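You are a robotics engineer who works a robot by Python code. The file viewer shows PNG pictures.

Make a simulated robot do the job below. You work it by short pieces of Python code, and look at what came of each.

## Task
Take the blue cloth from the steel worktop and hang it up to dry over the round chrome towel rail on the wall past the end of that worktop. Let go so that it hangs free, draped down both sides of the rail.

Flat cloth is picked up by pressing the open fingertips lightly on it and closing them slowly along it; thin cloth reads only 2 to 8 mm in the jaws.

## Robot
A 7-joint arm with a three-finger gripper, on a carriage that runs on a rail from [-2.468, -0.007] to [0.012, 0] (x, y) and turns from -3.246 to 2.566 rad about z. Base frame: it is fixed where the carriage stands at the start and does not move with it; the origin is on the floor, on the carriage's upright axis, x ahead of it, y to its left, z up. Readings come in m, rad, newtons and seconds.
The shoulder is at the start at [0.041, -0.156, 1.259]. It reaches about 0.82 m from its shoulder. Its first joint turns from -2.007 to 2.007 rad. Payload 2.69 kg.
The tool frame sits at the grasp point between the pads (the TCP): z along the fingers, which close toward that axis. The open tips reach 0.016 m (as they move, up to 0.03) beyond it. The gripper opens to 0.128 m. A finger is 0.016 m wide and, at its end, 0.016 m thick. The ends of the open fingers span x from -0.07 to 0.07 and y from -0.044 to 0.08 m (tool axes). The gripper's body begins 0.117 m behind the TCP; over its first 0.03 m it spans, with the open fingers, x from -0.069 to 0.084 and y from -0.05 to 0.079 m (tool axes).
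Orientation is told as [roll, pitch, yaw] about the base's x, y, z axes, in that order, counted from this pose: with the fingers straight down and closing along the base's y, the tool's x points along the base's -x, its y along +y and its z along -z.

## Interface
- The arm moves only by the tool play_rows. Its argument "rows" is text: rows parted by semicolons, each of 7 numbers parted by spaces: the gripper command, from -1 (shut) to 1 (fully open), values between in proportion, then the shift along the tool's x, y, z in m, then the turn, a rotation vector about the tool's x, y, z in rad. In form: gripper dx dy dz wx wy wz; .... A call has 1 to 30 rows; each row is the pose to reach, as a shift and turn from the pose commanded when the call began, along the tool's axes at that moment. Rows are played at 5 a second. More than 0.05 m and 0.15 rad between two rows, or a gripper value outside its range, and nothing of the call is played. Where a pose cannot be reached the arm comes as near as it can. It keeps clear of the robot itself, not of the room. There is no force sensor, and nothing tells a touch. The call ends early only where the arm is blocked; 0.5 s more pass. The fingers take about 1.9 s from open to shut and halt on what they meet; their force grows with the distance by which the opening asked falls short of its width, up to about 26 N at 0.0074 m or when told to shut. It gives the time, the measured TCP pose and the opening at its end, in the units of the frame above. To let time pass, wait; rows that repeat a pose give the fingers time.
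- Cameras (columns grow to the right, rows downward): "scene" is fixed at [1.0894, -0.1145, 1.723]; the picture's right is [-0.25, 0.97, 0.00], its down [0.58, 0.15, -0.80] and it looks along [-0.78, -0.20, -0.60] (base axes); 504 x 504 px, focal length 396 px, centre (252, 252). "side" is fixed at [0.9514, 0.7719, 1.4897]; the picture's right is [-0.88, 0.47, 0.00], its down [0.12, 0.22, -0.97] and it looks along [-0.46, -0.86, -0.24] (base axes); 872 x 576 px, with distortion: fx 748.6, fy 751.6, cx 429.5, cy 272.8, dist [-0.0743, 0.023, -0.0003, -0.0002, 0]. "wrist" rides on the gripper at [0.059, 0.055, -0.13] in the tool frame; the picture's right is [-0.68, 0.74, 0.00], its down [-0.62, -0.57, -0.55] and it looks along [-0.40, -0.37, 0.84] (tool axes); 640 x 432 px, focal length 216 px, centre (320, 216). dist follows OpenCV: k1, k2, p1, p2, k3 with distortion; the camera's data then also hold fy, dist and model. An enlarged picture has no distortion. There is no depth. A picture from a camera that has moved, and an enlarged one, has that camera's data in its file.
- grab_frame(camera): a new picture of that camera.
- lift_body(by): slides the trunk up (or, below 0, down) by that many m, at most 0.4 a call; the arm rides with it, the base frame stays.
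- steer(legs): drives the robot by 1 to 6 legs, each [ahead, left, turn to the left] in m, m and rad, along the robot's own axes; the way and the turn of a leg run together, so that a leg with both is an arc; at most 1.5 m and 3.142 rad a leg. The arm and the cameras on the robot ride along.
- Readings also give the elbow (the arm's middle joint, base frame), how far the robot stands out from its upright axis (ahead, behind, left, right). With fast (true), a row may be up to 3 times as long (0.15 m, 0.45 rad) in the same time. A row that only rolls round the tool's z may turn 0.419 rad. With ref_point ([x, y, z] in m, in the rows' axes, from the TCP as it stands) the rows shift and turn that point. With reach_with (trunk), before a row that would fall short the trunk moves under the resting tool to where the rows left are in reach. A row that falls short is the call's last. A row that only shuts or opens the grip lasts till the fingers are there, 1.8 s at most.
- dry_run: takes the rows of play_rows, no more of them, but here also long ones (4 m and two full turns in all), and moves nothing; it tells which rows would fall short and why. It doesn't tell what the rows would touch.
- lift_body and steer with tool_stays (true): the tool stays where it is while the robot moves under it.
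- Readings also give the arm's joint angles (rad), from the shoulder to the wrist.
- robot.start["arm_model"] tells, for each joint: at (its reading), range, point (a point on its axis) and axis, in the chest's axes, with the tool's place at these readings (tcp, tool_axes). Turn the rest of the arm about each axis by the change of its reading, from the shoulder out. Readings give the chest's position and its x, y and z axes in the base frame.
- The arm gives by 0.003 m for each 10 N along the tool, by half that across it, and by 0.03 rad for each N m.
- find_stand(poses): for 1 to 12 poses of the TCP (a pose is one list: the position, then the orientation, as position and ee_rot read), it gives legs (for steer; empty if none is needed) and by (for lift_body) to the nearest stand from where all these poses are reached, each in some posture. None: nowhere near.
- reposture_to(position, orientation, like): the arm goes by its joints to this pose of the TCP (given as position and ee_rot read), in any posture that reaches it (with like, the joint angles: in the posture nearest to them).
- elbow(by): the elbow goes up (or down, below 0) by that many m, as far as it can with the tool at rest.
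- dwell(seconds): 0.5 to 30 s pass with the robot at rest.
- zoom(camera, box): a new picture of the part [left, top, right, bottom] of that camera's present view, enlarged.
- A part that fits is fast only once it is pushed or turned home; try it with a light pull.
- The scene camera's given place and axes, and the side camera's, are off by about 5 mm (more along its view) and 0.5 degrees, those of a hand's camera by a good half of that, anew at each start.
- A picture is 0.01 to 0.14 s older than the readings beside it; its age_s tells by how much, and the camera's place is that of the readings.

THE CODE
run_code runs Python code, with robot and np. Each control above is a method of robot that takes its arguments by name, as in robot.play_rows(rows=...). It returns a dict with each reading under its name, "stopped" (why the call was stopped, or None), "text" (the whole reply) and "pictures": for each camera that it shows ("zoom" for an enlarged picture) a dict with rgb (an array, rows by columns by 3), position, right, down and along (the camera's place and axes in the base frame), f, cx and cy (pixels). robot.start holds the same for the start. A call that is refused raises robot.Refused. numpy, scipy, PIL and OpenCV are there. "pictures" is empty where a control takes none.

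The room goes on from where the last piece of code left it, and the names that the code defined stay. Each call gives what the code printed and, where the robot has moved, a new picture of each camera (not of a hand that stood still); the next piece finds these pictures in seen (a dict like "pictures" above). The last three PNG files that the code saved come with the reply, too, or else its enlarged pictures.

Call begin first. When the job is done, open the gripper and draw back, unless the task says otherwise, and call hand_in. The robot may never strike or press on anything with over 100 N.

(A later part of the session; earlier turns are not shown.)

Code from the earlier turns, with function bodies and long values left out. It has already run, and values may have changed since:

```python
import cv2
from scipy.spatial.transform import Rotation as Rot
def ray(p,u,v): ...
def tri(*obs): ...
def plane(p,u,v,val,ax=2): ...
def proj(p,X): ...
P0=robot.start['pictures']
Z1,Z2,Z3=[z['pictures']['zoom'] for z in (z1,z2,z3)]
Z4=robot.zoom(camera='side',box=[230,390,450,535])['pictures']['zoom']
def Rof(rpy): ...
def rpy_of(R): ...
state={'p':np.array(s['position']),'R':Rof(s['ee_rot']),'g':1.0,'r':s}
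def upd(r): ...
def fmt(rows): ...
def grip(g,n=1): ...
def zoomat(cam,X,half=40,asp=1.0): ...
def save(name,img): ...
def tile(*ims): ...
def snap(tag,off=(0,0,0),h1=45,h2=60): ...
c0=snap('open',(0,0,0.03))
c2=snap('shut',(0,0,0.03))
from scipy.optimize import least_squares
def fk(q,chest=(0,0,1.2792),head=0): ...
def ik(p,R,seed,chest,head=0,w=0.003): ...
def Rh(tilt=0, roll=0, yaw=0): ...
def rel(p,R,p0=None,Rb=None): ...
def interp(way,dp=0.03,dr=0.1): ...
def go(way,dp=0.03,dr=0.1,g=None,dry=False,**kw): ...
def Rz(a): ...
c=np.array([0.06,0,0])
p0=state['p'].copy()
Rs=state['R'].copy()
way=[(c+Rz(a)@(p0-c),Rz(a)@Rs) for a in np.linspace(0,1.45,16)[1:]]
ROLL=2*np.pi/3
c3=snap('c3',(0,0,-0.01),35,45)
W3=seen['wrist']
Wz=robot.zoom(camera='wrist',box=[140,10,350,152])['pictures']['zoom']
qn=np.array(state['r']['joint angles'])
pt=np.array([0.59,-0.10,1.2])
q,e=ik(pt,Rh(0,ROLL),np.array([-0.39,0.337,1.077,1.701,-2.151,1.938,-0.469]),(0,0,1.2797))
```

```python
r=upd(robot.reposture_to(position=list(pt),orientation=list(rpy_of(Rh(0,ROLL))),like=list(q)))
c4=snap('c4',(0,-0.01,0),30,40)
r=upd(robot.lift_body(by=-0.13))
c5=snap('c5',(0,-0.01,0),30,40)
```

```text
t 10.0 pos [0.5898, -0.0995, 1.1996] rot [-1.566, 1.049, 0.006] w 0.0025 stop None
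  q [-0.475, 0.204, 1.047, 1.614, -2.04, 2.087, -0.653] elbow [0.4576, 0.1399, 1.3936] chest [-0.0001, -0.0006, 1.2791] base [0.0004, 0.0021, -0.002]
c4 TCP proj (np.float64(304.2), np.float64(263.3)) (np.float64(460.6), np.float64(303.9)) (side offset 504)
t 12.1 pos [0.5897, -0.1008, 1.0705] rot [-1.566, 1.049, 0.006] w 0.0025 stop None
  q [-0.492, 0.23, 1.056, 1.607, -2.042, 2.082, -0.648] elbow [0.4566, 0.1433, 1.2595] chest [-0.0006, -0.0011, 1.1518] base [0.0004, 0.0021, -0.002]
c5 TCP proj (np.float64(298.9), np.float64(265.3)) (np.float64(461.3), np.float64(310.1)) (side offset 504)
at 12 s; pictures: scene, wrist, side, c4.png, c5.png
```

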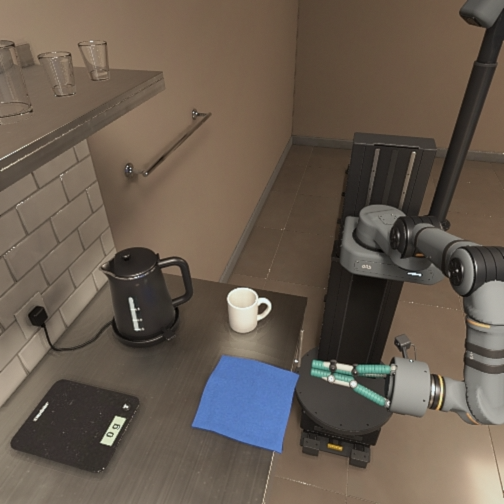

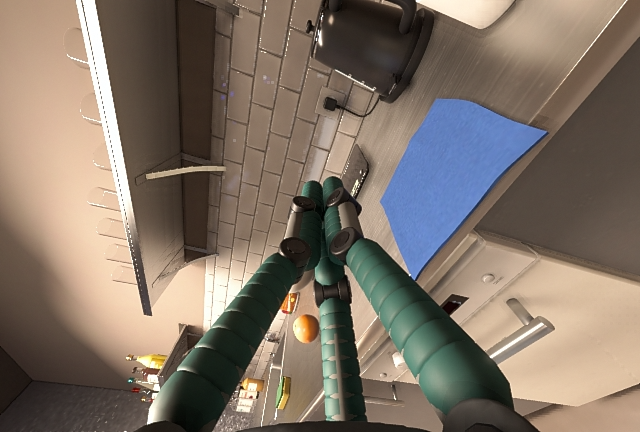

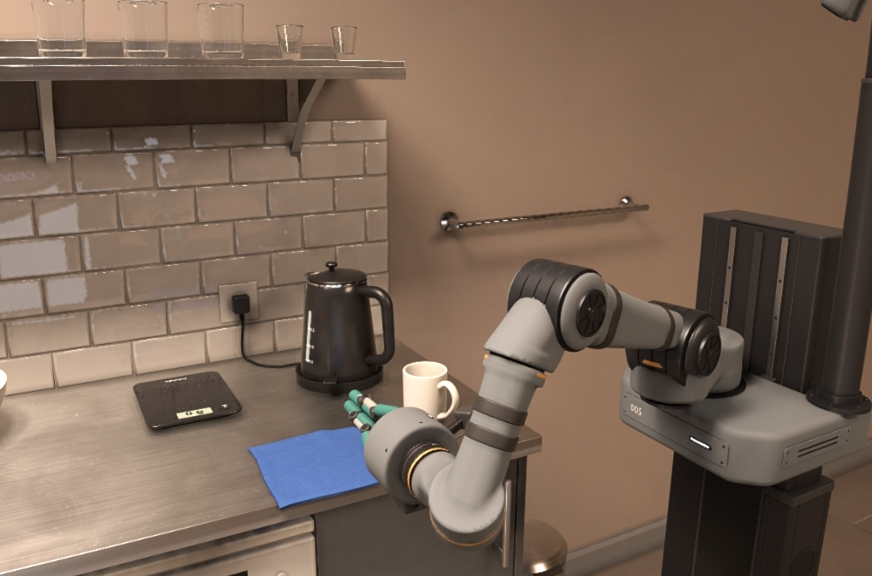

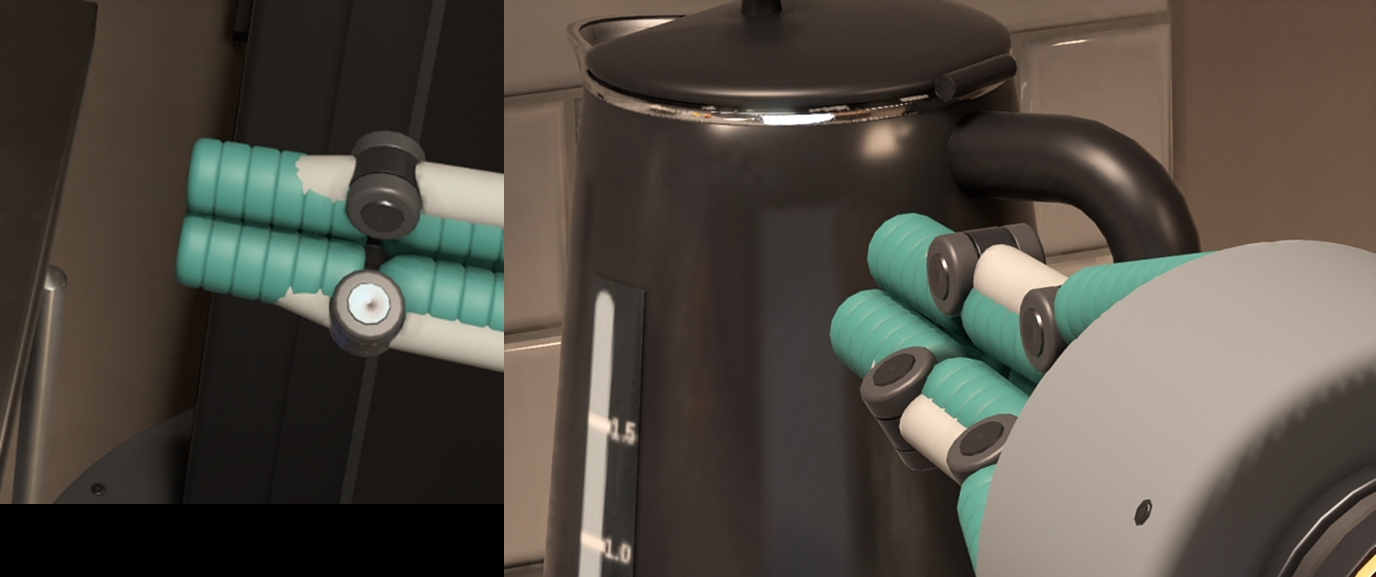

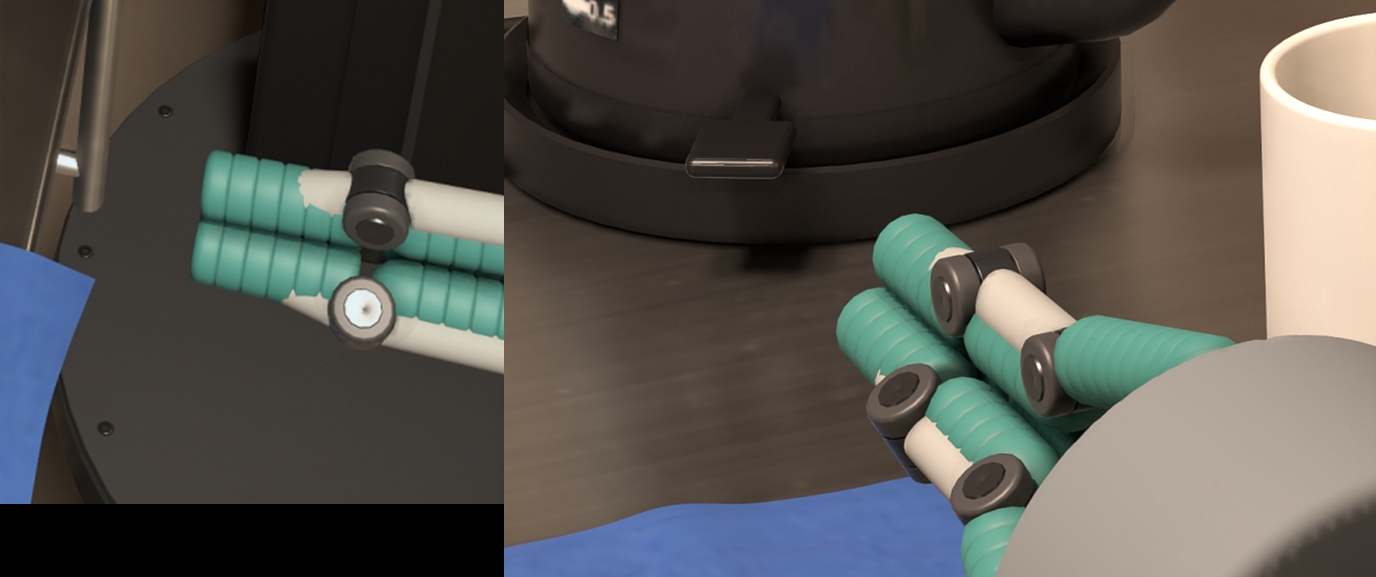

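```python
W5=seen['wrist']
Wz5=robot.zoom(camera='wrist',box=[300,90,596,290])['pictures']['zoom']
Z5=robot.zoom(camera='side',box=[430,140,660,292])['pictures']['zoom']
Z6=robot.zoom(camera='scene',box=[225,260,335,370])['pictures']['zoom']
print({k:v for k,v in Wz5.items() if k!='rgb'})
```

```text
{'position': array([0.513, 0.029, 1.093]), 'right': array([-0.301,  0.002, -0.954]), 'down': array([ 0.796,  0.55 , -0.251]), 'along': array([ 0.524, -0.835, -0.167]), 'f': 467.7, 'cx': 43.5, 'cy': 272.2, 'age_s': 0.077}
at 12 s; pictures: 031_zoom.png, 032_zoom.png, 033_zoom.png
```

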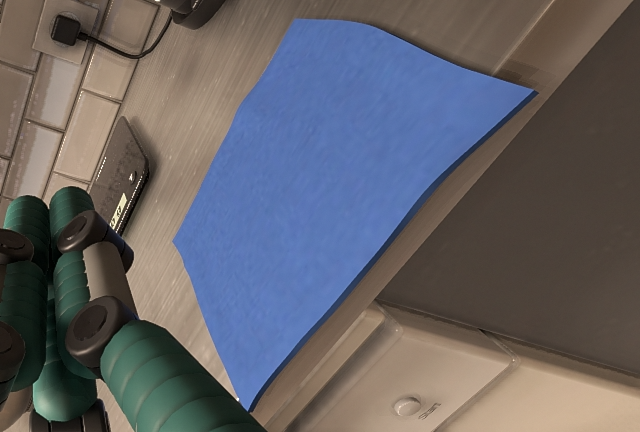

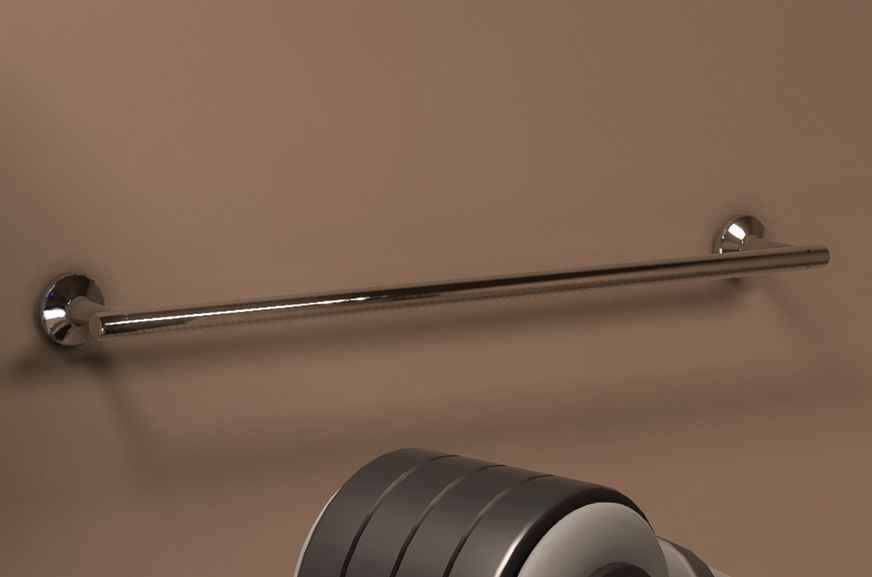

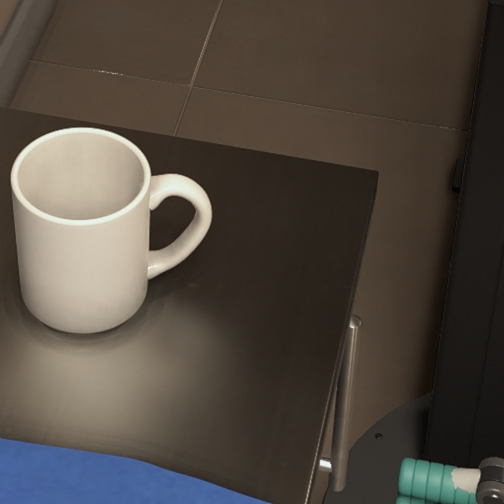

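```python
def tipw(c,k,r,z):
    a=np.radians([90,210,330][k-1]);return c['p']+c['R']@np.array([r*np.cos(a),r*np.sin(a),z])
known=[]
def K(c,cam,k,u,v,r=0.00925,z=0.0273): known.append((cam,c[cam],tipw(c,k,r,z),(u-(504 if cam=='side' else 0),v)))
for k,u,v in [(2,152,368),(3,230,293),(1,408,345)]: K(c0,'scene',k,u,v,0.072,0.016)
for k,u,v in [(2,762,425),(3,1001,416),(1,1047,436)]: K(c0,'side',k,u,v,0.072,0.016)
K(c2,'scene',2,250,361);K(c2,'scene',1,283,358);K(c2,'side',2,911,452);K(c2,'side',1,948,454)
K(c3,'scene',3,208,292);K(c3,'scene',2,279,304);K(c3,'side',2,938,419);K(c3,'side',1,987,412)
K(c4,'scene',3,193,176);K(c4,'scene',2,181,251);K(c4,'side',3,910,255);K(c4,'side',2,872,331)
K(c5,'scene',3,205,186);K(c5,'scene',2,196,253);K(c5,'side',3,915,256);K(c5,'side',2,878,330)
shared={
'cBN':[('scene',Z3,153,92),('side',Z4,512,141),('wrist',Wz,245,31),('wrist',Wz5,294,19)],
'cFN':[('scene',Z3,429,162),('side',Z4,692,353),('wrist',Wz,461,245),('wrist',Wz5,535,90)],
'cFF':[('scene',Z3,365,439),('side',Z4,202,468),('wrist',Wz,333,424),('wrist',Wz5,248,409)],
'cBF':[('scene',Z3,43,347),('side',Z4,77,231),('wrist',Wz,129,262),('wrist',Wz5,173,241)],
'railN':[('scene',Z1,146,356),('side',Z2,140,313),('side',Z5,96,327),('wrist',P0['wrist'],233,243.5)],
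'railF':[('scene',Z1,421,101),('side',Z5,824,255)],
'flN':[('scene',Z1,76,337),('side',Z5,72,309)],
'flF':[('scene',Z1,353,102),('side',Z5,739,240)],
'wtc':[('scene',Z6,378,171),('side',P0['side'],541,436),('wrist',P0['wrist'],440,95.5)],
'shelf':[('scene',P0['scene'],163,72),('side',P0['side'],405,61)],
}
cams=['scene','side','wrist']
def corr(p,x):
    B=np.array([p['right'],p['down'],p['along']]).T
    B2=B@Rot.from_rotvec(x[3:6]).as_matrix()
    q=dict(p);q['position']=np.array(p['position'])+B@x[:3];q['right'],q['down'],q['along']=B2.T
    return q
def angerr(p,X,u,v):
    o,d=ray(p,u,v);e=(X-o);n=np.linalg.norm(e);e=e/n
    return np.array([(e-d)@p['right'],(e-d)@p['down']])*n
def bundle():
    names=list(shared);X0=np.array([tri(*[o[1:] for o in shared[n]])[0] for n in names])
    def f(x):
        C={c:x[6*i:6*i+6] for i,c in enumerate(cams)};res=[]
        for cam,p,X,(u,v) in known: res+=list(angerr(corr(p,C[cam]),X,u,v)/0.001)
        for j,n in enumerate(names):
            for cam,p,u,v in shared[n]: res+=list(angerr(corr(p,C[cam]),x[18+3*j:21+3*j],u,v)/(0.002 if p['f']<800 and p['f']!=467.7 else 0.001))
        for c in cams:
            k=0.6 if c=='wrist' else 1
            res+=list(C[c][:3]/(k*np.array([.004,.004,.008])))+list(C[c][3:]/(k*0.007))
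        return np.array(res)
    r=least_squares(f,np.r_[np.zeros(18),X0.ravel()],loss='soft_l1')
    print('rms',np.sqrt(np.mean(r.fun**2)),np.abs(r.fun).max());
    C={c:r.x[6*i:6*i+6] for i,c in enumerate(cams)}
    for c in cams: print(c,C[c]*1000)
    L={n:r.x[18+3*j:21+3*j] for j,n in enumerate(names)}
    for n in names: print(n,np.round(L[n],4).tolist())
    return C,L,r
C,L,rr=bundle()
print(rr.fun.round(1))
def cc(cam,p): return corr(p,C[cam])
```

```text
rms 0.5695197340483116 2.340055823285443
scene [ 2.704  3.299 -0.199 -4.363 -7.129  7.114]
side [-1.953 -6.059 -0.072  1.081  1.431 -0.58 ]
wrist [-5.616 -0.195  1.209  0.948 -1.037  0.82 ]
cBN [0.492, -0.3542, 0.9154]
cFN [0.4978, -0.1586, 0.9092]
cFF [0.693, -0.1631, 0.9132]
cBF [0.6872, -0.359, 0.9158]
railN [0.0781, -0.7317, 1.1733]
railF [-0.5331, -0.7323, 1.1732]
flN [0.0554, -0.8027, 1.1714]
flF [-0.5116, -0.7984, 1.1756]
wtc [0.2194, -0.1799, 0.9065]
shelf [0.3249, -0.4971, 1.5381]
[ 0.   0.3 -0.3  0.2  0.1 -0.3 -0.2 -0.5  0.  -0.4 -0.  -0.2  0.1  0.6 -0.4  0.6  0.4  0.   0.1 -0.2  0.6  0.1  0.4  0.2  0.1  0.2 -0.   0.2  0.  -0.3  0.3
 -0.7 -0.3  0.4 -0.3  0.6 -0.2 -0.6 -0.3 -1.  -1.  -0.8 -0.9 -0.6  0.2 -0.1 -0.2 -0.2 -0.5 -0.2  0.4  0.  -0.   0.7  0.5 -0.   0.3 -0.1 -0.8 -0.1 -0.1  1.5
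  0.9 -0.2  0.2 -0.5 -0.5 -0.  -0.   0.3  0.2  0.3 -0.1  0.3 -0.3 -0.4  0.1  0.7  0.2 -0.2  0.2 -0.  -0.3  1.7  0.  -0.  -0.   0.   0.  -0.2 -0.1  0.2  0.2
 -1.4 -0.4  1.  -0.7 -0.1  1.9  0.7  1.5  0.2  0.  -0.  -0.   0.   0.7  0.8 -0.  -0.6 -1.   1.  -0.5 -1.5 -0.   0.2  0.2 -0.1 -2.3 -0.1  0.3  0.2 -0.2  0.2]
at 12 s; pictures: none, as the robot has not moved
```

```python
z3c,z4c,wzc,wz5c=cc('scene',Z3),cc('side',Z4),cc('wrist',Wz),cc('wrist',Wz5)
for z in (0.905,0.908,0.911):
    print(z,'scene',plane(z3c,404,148,z),plane(z3c,338,440,z),'side',plane(z4c,680,327,z),plane(z4c,871,277,z),'w',plane(wzc,443,225,z),plane(wzc,590,8,z),'w5',plane(wz5c,553,0,z),plane(wz5c,497,75,z))
# front edge of the cloth: scene outline against side outline
def outline(p,pts): return [ray(p,*q) for q in pts]
def bluemask(im):
    im=im.astype(int);return (im[...,2]>im[...,0]+25)&(im[...,2]>60)
m=bluemask(Z3['rgb'])
sc=[(np.nonzero(m[v])[0].max(),v) for v in range(170,436,22)]
m4=bluemask(Z4['rgb'])
for u,v in sc:
    o,d=ray(z3c,u,v);best=None
    for z in np.arange(0.9,0.93,0.0005):
        X=o+d*(z-o[2])/d[2];a,b=proj(z4c,X)
        col=np.nonzero(m4[:,int(np.clip(a,203,690))])[0]
        e=abs(col.max()-7-b)
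        if best is None or e<best[0]: best=(e,X)
    print((u,v),np.round(best[1],4).tolist(),round(best[0],1))
```

```text
0.905 scene [ 0.487 -0.177  0.905] [ 0.692 -0.179  0.905] side [ 0.49  -0.186  0.905] [ 0.402 -0.185  0.905] w [ 0.497 -0.179  0.905] [ 0.322 -0.177  0.905] w5 [ 0.467 -0.183  0.905] [ 0.495 -0.181  0.905]
0.908 scene [ 0.489 -0.177  0.908] [ 0.693 -0.178  0.908] side [ 0.493 -0.181  0.908] [ 0.405 -0.181  0.908] w [ 0.497 -0.179  0.908] [ 0.322 -0.177  0.908] w5 [ 0.467 -0.179  0.908] [ 0.495 -0.178  0.908]
0.911 scene [ 0.491 -0.177  0.911] [ 0.694 -0.178  0.911] side [ 0.495 -0.176  0.911] [ 0.408 -0.176  0.911] w [ 0.496 -0.178  0.911] [ 0.323 -0.177  0.911] w5 [ 0.468 -0.176  0.911] [ 0.496 -0.175  0.911]
(np.int64(426), 170) [0.5045, -0.1595, 0.9105] 0.4
(np.int64(418), 192) [0.5237, -0.1617, 0.912] 0.4
(np.int64(411), 214) [0.5424, -0.1632, 0.914] 0.3
(np.int64(406), 236) [0.5586, -0.1636, 0.9135] 0.3
(np.int64(402), 258) [0.5745, -0.1633, 0.9135] 0.3
(np.int64(397), 280) [0.5902, -0.1636, 0.9135] 0.1
(np.int64(393), 302) [0.6052, -0.1633, 0.9135] 0.4
(np.int64(387), 324) [0.6202, -0.1642, 0.9135] 0.2
(np.int64(381), 346) [0.6348, -0.1651, 0.9135] 1.0
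(np.int64(376), 368) [0.6489, -0.1653, 0.9135] 0.2
(np.int64(371), 390) [0.6627, -0.1656, 0.9135] 0.4
(np.int64(368), 412) [0.6763, -0.1647, 0.9145] 0.4
(np.int64(365), 434) [0.6885, -0.1639, 0.9135] 0.3
at 12 s; pictures: none, as the robot has not moved
```

```python
RG0=Rh(0,ROLL)
grip(-0.45,2)
way=[([0.595,-0.10,0.905],RG0),([0.595,-0.118,0.905],RG0)]
go(way,dry=True,dp=0.02)
go(way,dp=0.015)
def wz(box=[230,90,470,252]): return robot.zoom(camera='wrist',box=box)['pictures']['zoom']
def mark(im,p,pts,col=(255,0,0)):
    im=np.ascontiguousarray(im.copy())
    for X in pts:
        u,v=proj(p,X);cv2.circle(im,(int(round(u)),int(round(v))),2,col,-1)
    return im
a=zoomat('scene',state['p']+[0,-0.04,0],40);b=wz()
edge=[[x,-0.178,0.9095] for x in np.arange(0.5,0.72,0.01)]
save('v.png',tile(mark(a['rgb'],cc('scene',a),edge),mark(b['rgb'],cc('wrist',b),edge)))
```

```text
t 13.3 pos [0.5898, -0.1007, 1.0705] rot [-1.566, 1.049, 0.006] w 0.035 stop None
  q [-0.492, 0.23, 1.056, 1.606, -2.044, 2.082, -0.649] elbow [0.4576, 0.1428, 1.2638] chest [-0.0006, -0.001, 1.1518] base [0.0004, 0.0021, -0.002]
every row is in reach
t 16.7 pos [0.5955, -0.1185, 0.9026] rot [-1.573, 1.048, -0.003] w 0.035 stop None
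  q [-0.41, 0.162, 1.599, 1.168, -2.023, 2.042, -0.525] elbow [0.479, 0.1331, 1.1086] chest [-0.0006, -0.001, 1.1518] base [0.0004, 0.0021, -0.002]
at 17 s; pictures: scene, wrist, side, v.png
```

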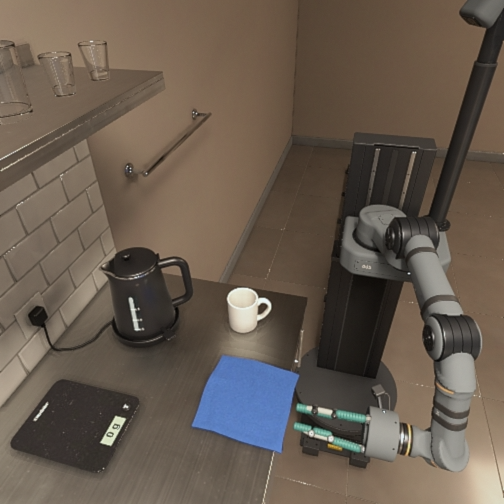

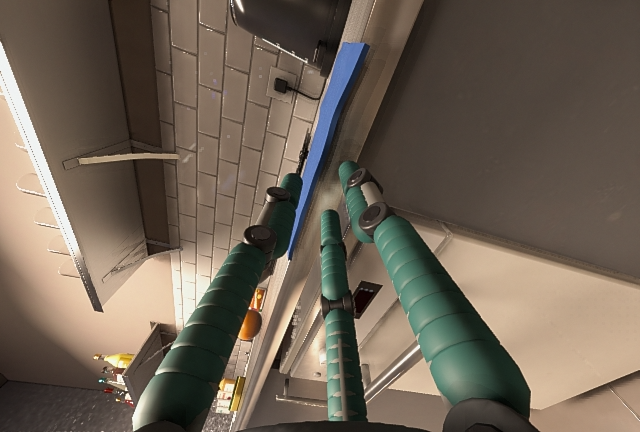

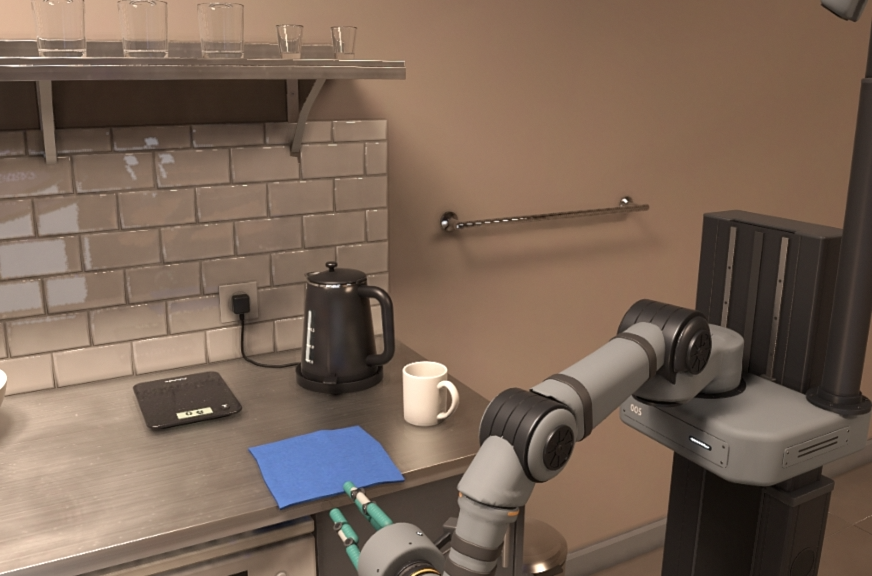

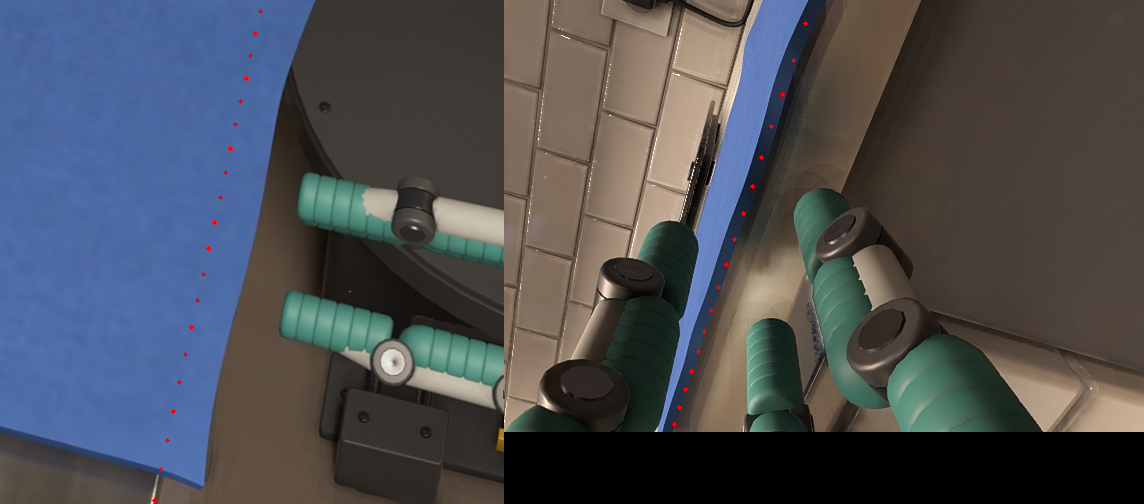

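```python
go([([0.595,-0.138,0.906],RG0)],dp=0.006)
go([([0.595,-0.1455,0.9075],RG0)],dp=0.003)
a=zoomat('scene',state['p']+[0,-0.03,0],30);b=wz([250,120,430,241])
save('v.png',tile(mark(a['rgb'],cc('scene',a),edge),mark(b['rgb'],cc('wrist',b),edge)))
```

```text
t 17.9 pos [0.5947, -0.1371, 0.9071] rot [-1.571, 1.049, -0.002] w 0.035 stop None
  q [-0.389, 0.178, 1.576, 1.222, -2.04, 2.014, -0.485] elbow [0.4879, 0.1185, 1.1144] chest [-0.0006, -0.0009, 1.1518] base [0.0004, 0.0021, -0.002]
t 18.9 pos [0.5945, -0.1465, 0.908] rot [-1.569, 1.049, -0.002] w 0.035 stop None
  q [-0.377, 0.183, 1.569, 1.234, -2.051, 2.004, -0.473] elbow [0.4867, 0.112, 1.117] chest [-0.0006, -0.001, 1.1518] base [0.0004, 0.0021, -0.002]
at 19 s; pictures: scene, wrist, side, v.png
```

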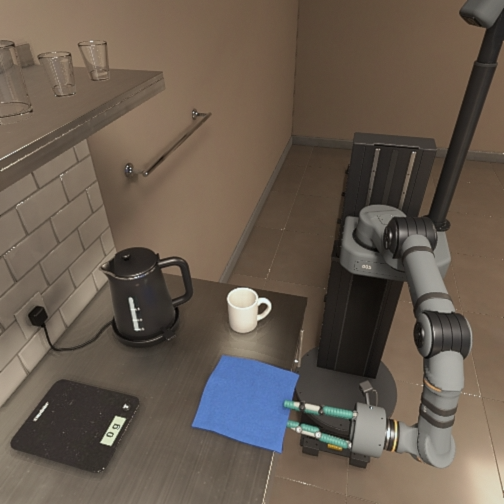

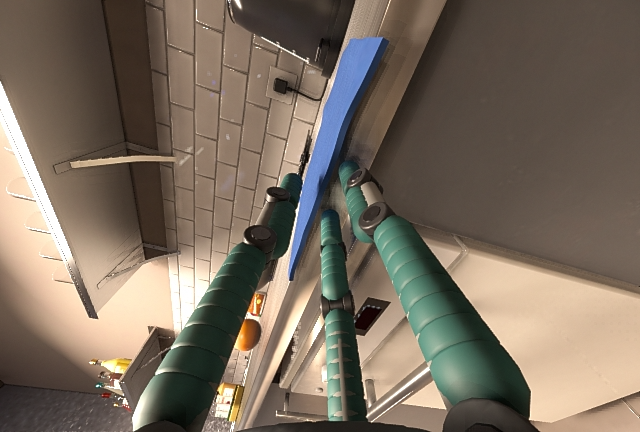

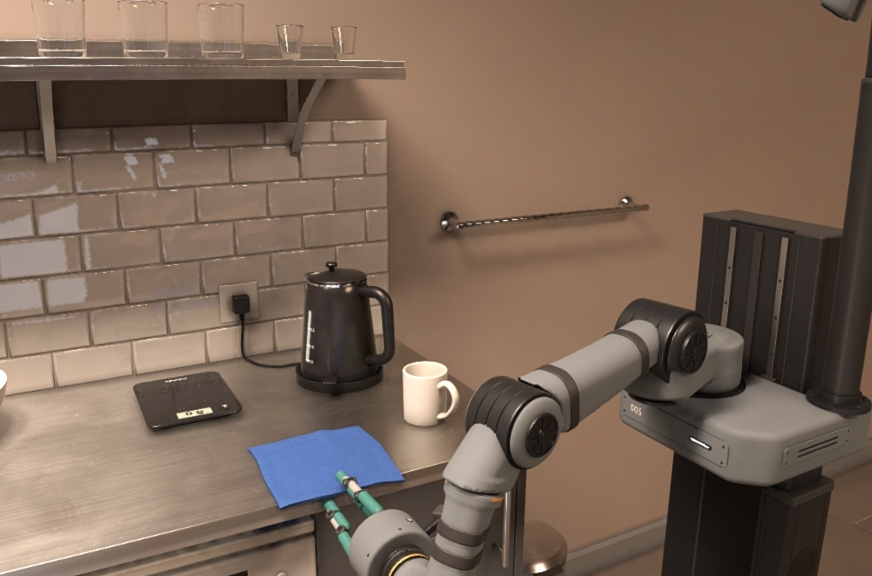

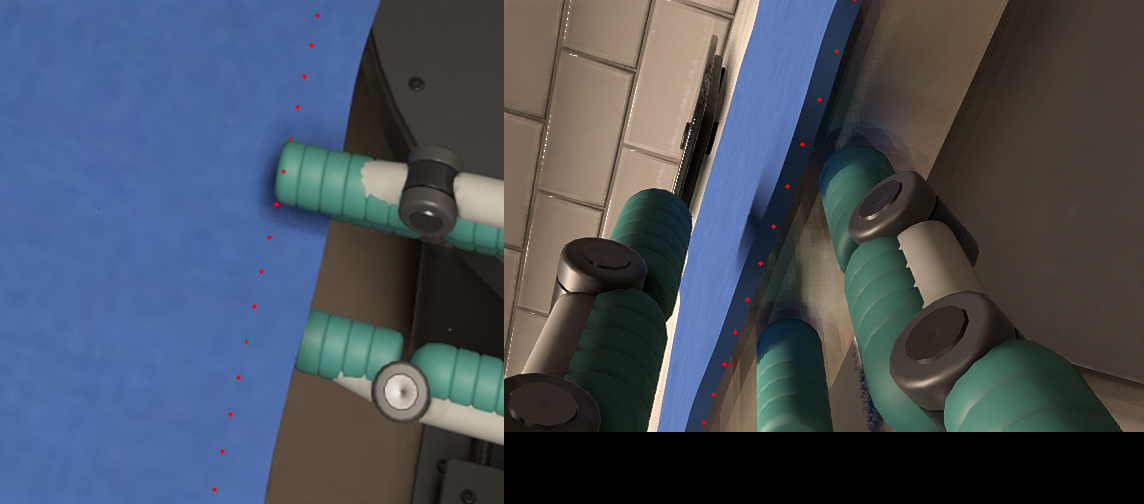

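```python
go([([0.595,-0.1465,0.935],RG0)],dp=0.004)
a=zoomat('scene',state['p']+[0,-0.03,0],30);b=wz([250,120,430,241])
save('v1.png',tile(mark(a['rgb'],cc('scene',a),edge),mark(b['rgb'],cc('wrist',b),edge)))
```

```text
t 20.6 pos [0.5946, -0.1469, 0.9346] rot [-1.563, 1.04, 0.015] w 0.035 stop None
  q [-0.386, 0.194, 1.464, 1.363, -2.051, 1.986, -0.435] elbow [0.4912, 0.1149, 1.1465] chest [-0.0006, -0.001, 1.1518] base [0.0004, 0.0021, -0.002]
at 21 s; pictures: scene, wrist, side, v1.png
```

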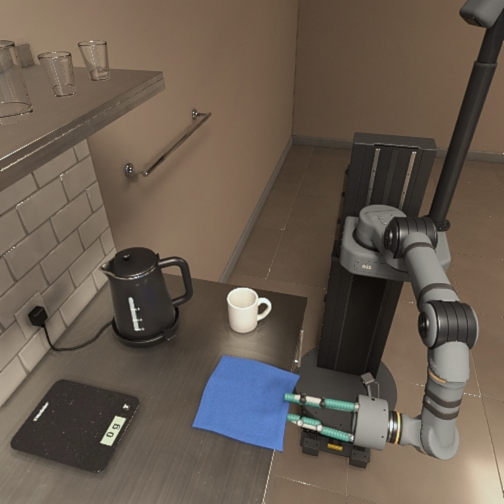

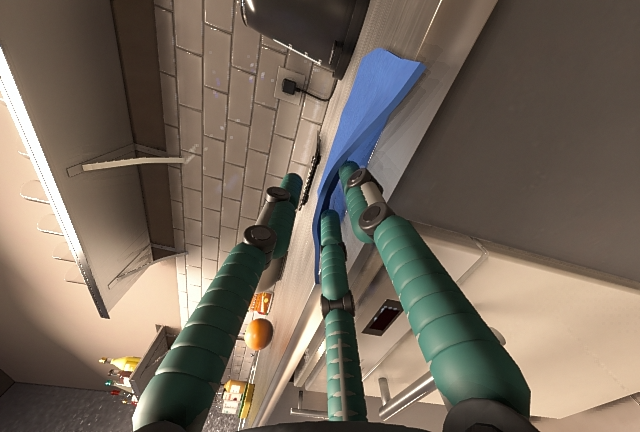

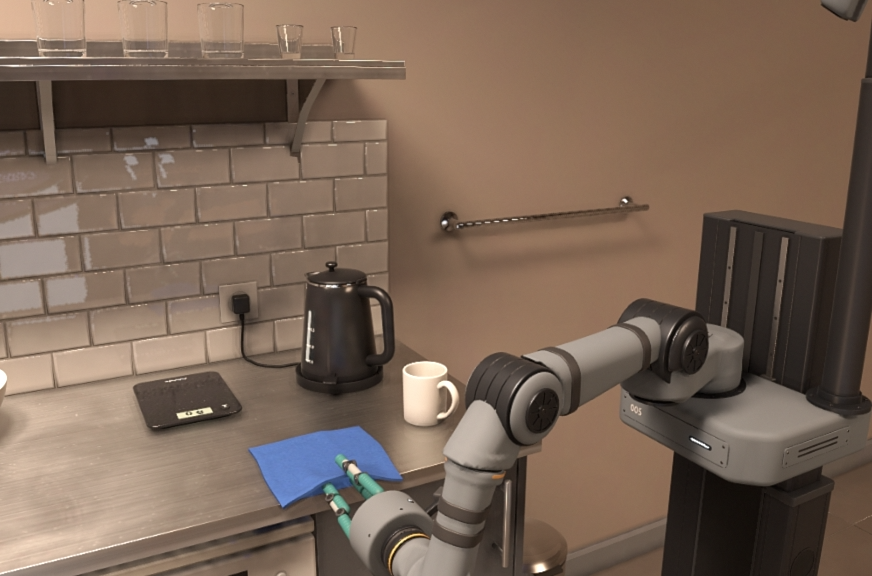

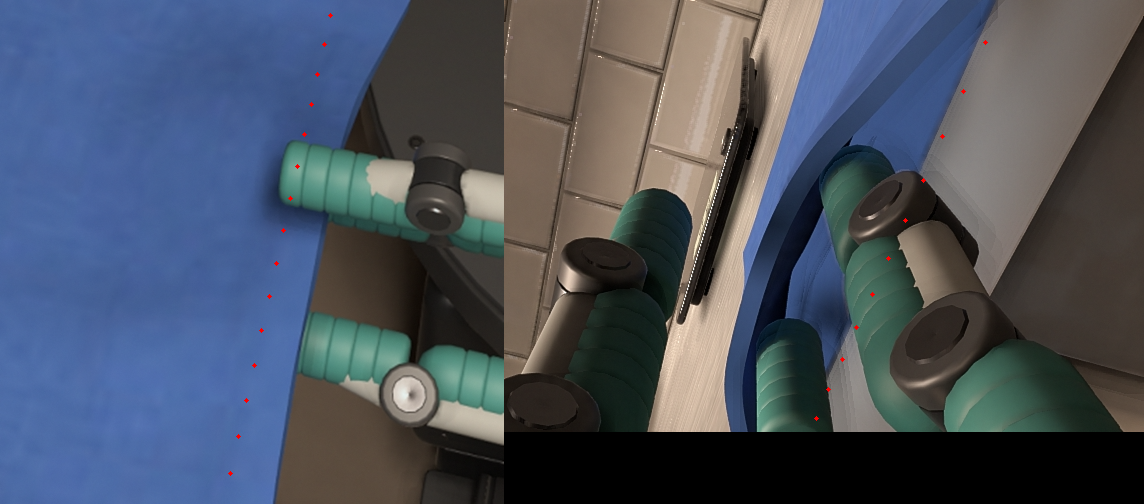

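```python
go([([0.595,-0.161,0.935],RG0)],dp=0.004)
a=zoomat('scene',state['p']+[0,-0.03,0],30);b=wz([250,120,430,241])
a2=robot.zoom(camera='scene',box=[180,330,320,470])['pictures']['zoom']
save('v1.png',tile(a['rgb'],b['rgb'],a2['rgb']))
```

```text
t 21.9 pos [0.5957, -0.1587, 0.9359] rot [-1.587, 1.045, -0.013] w 0.035 stop None
  q [-0.365, 0.199, 1.473, 1.356, -2.075, 1.995, -0.445] elbow [0.4912, 0.1018, 1.1427] chest [-0.0006, -0.0009, 1.1518] base [0.0004, 0.0021, -0.002]
at 22 s; pictures: scene, wrist, side, v1.png
```

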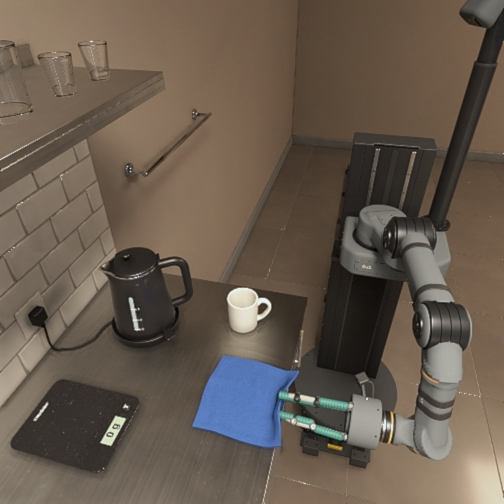

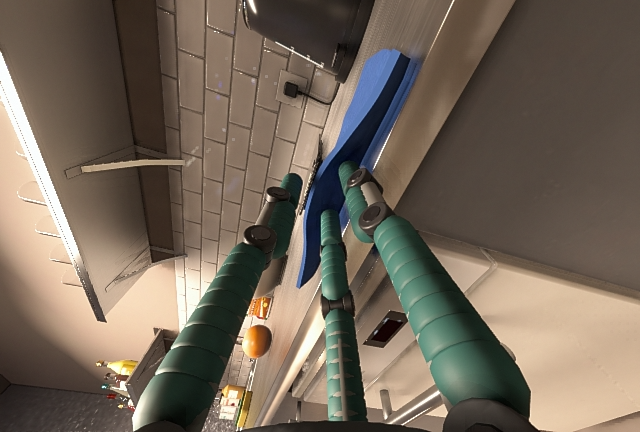

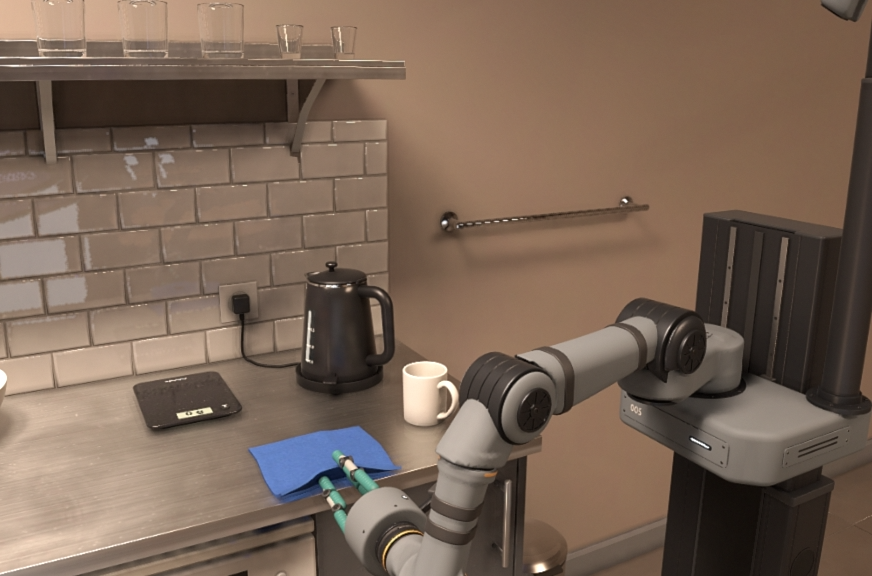

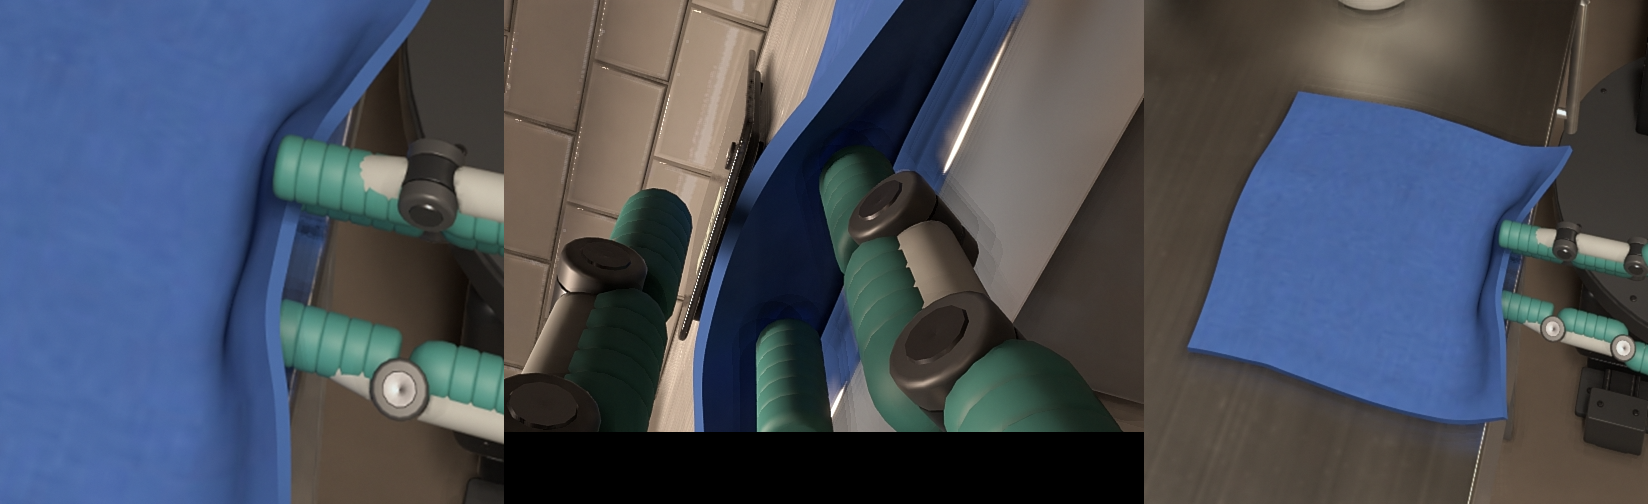

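```python
go([([0.595,-0.1462,0.935],RG0)],dp=0.004)
a=zoomat('scene',state['p']+[0,-0.03,0],30);b=wz([250,120,430,241])
save('v0.png',tile(a['rgb'],b['rgb']))
go([([0.595,-0.1455,0.922],RG0),([0.595,-0.1455,0.912],RG0)],dp=0.004)
a=zoomat('scene',state['p']+[0,-0.03,0],30);b=wz([250,120,430,241])
a2=robot.zoom(camera='scene',box=[180,330,320,470])['pictures']['zoom']
save('v1.png',tile(mark(a['rgb'],cc('scene',a),edge),b['rgb'],a2['rgb']))
```

```text
t 23.0 pos [0.5959, -0.1483, 0.9352] rot [-1.569, 1.048, 0.0] w 0.035 stop None
  q [-0.379, 0.188, 1.471, 1.344, -2.051, 1.997, -0.459] elbow [0.4891, 0.1163, 1.1443] chest [-0.0006, -0.0009, 1.1518] base [0.0004, 0.0021, -0.002]
t 24.8 pos [0.5933, -0.1441, 0.9114] rot [-1.571, 1.048, -0.001] w 0.035 stop None
  q [-0.374, 0.173, 1.555, 1.258, -2.044, 2.004, -0.463] elbow [0.4889, 0.1161, 1.1215] chest [-0.0006, -0.001, 1.1518] base [0.0004, 0.0021, -0.002]
at 25 s; pictures: scene, wrist, side, v0.png, v1.png
```

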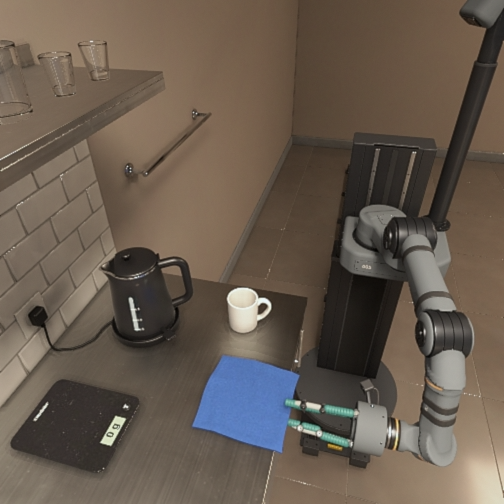

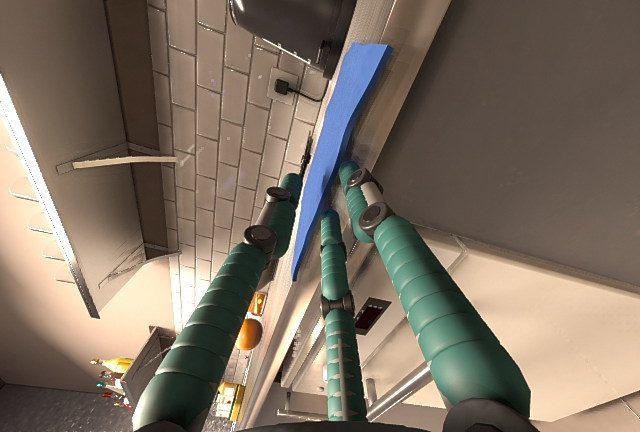

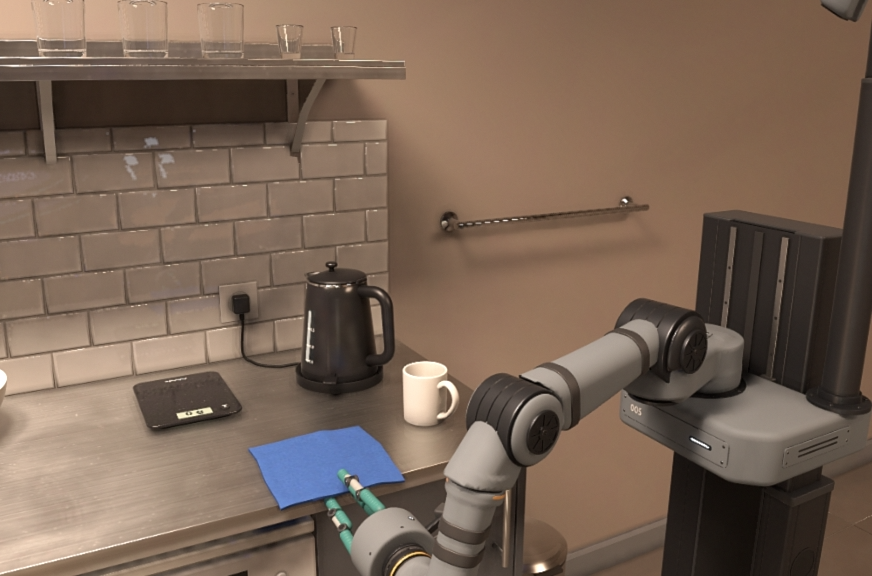

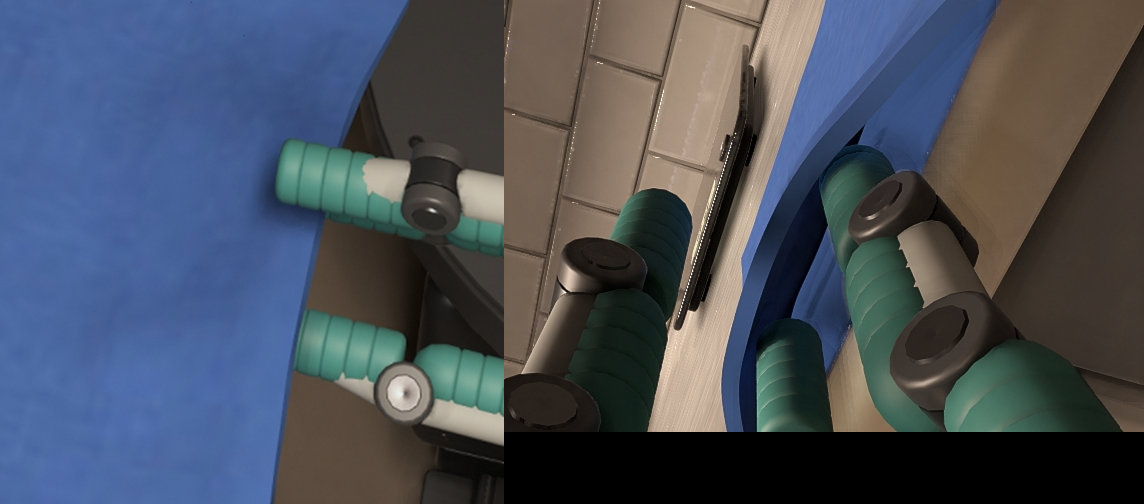

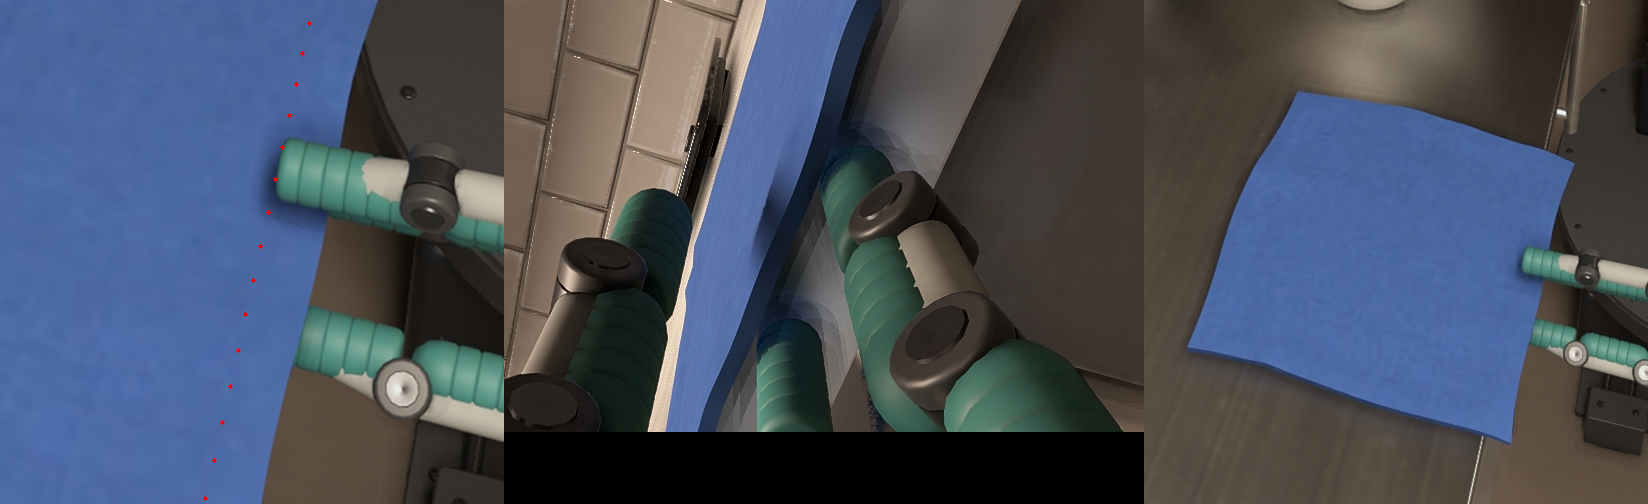

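```python
d=state['R'].T@np.array([0.001,-0.004,0.001])
rows=[[g]+list(d*f)+[0,0,0] for g,f in zip([-0.5,-0.57,-0.64,-0.7,-0.76,-0.82,-0.88,-0.94,-1,-1,-1],[0.3,0.5,0.6,0.6,0.7,0.8,0.9,1,1,1,1])]
upd(robot.play_rows(rows=fmt(rows)));state['g']=-1
def look3(name='v1.png'):
    a=zoomat('scene',state['p']+[0,-0.03,0],30);b=wz([250,120,430,241])
    c=zoomat('side',state['p']+[0,-0.05,0.0],50)
    save(name,tile(a['rgb'],b['rgb'],c['rgb']));return a,b,c
_=look3()
```

```text
t 37.4 pos [0.5955, -0.1482, 0.9135] rot [-1.571, 1.049, 0.001] w 0.0049 stop None
  q [-0.367, 0.175, 1.55, 1.264, -2.051, 2.0, -0.463] elbow [0.4873, 0.1128, 1.1227] chest [-0.0006, -0.001, 1.1518] base [0.0004, 0.0021, -0.002]
at 37 s; pictures: scene, wrist, side
```

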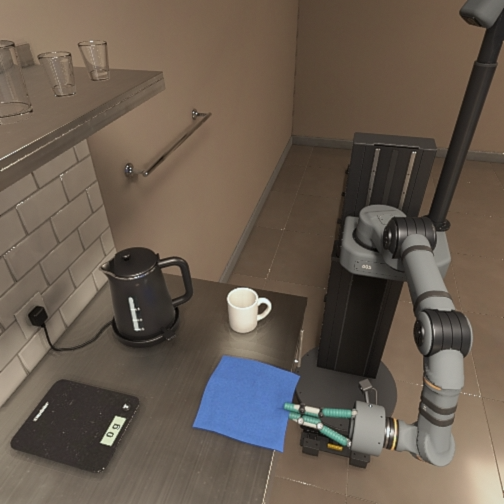

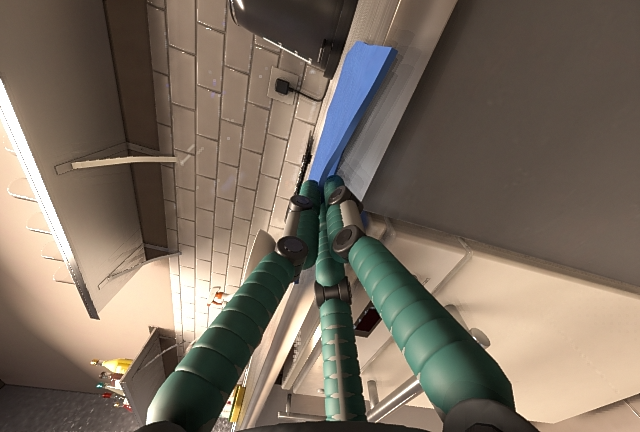

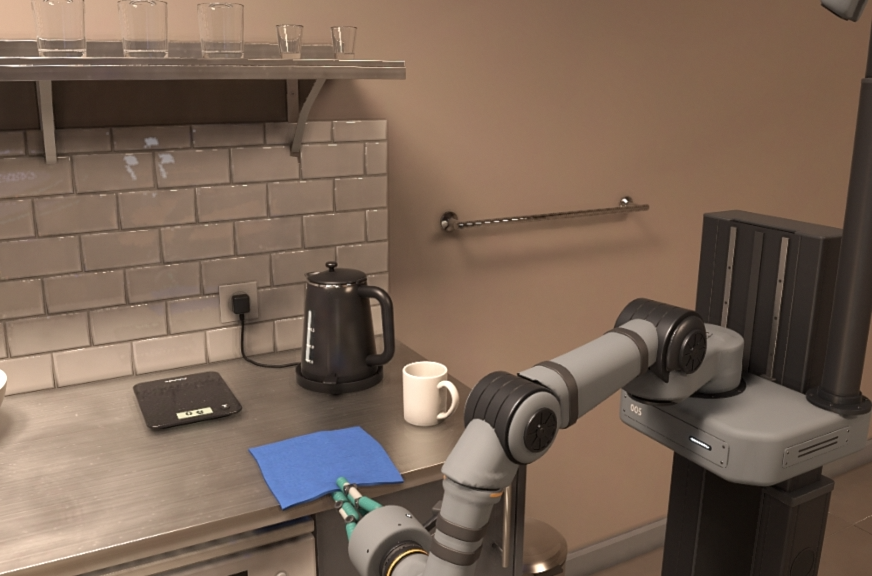

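```python
go([([0.595,-0.134,0.9135],RG0)],dp=0.003)
n_img=[0]
def look3(h1=30,h2=50,off=(0,-0.03,0),box=[250,120,430,241]):
    a=zoomat('scene',state['p']+off,h1);b=wz(box)
    c=zoomat('side',state['p']+off,h2)
    n_img[0]+=1
    save('l%d.png'%n_img[0],tile(a['rgb'],b['rgb'],c['rgb']));return a,b,c
_=look3()
a2=robot.zoom(camera='scene',box=[180,330,320,470])['pictures']['zoom'];save('top.png',a2['rgb'])
```

```text
t 38.8 pos [0.5952, -0.1345, 0.9126] rot [-1.571, 1.049, 0.0] w 0.0049 stop None
  q [-0.382, 0.162, 1.555, 1.241, -2.033, 2.018, -0.487] elbow [0.4865, 0.1197, 1.1183] chest [-0.0005, -0.001, 1.1518] base [0.0004, 0.0021, -0.002]
at 39 s; pictures: scene, wrist, side, top.png
```

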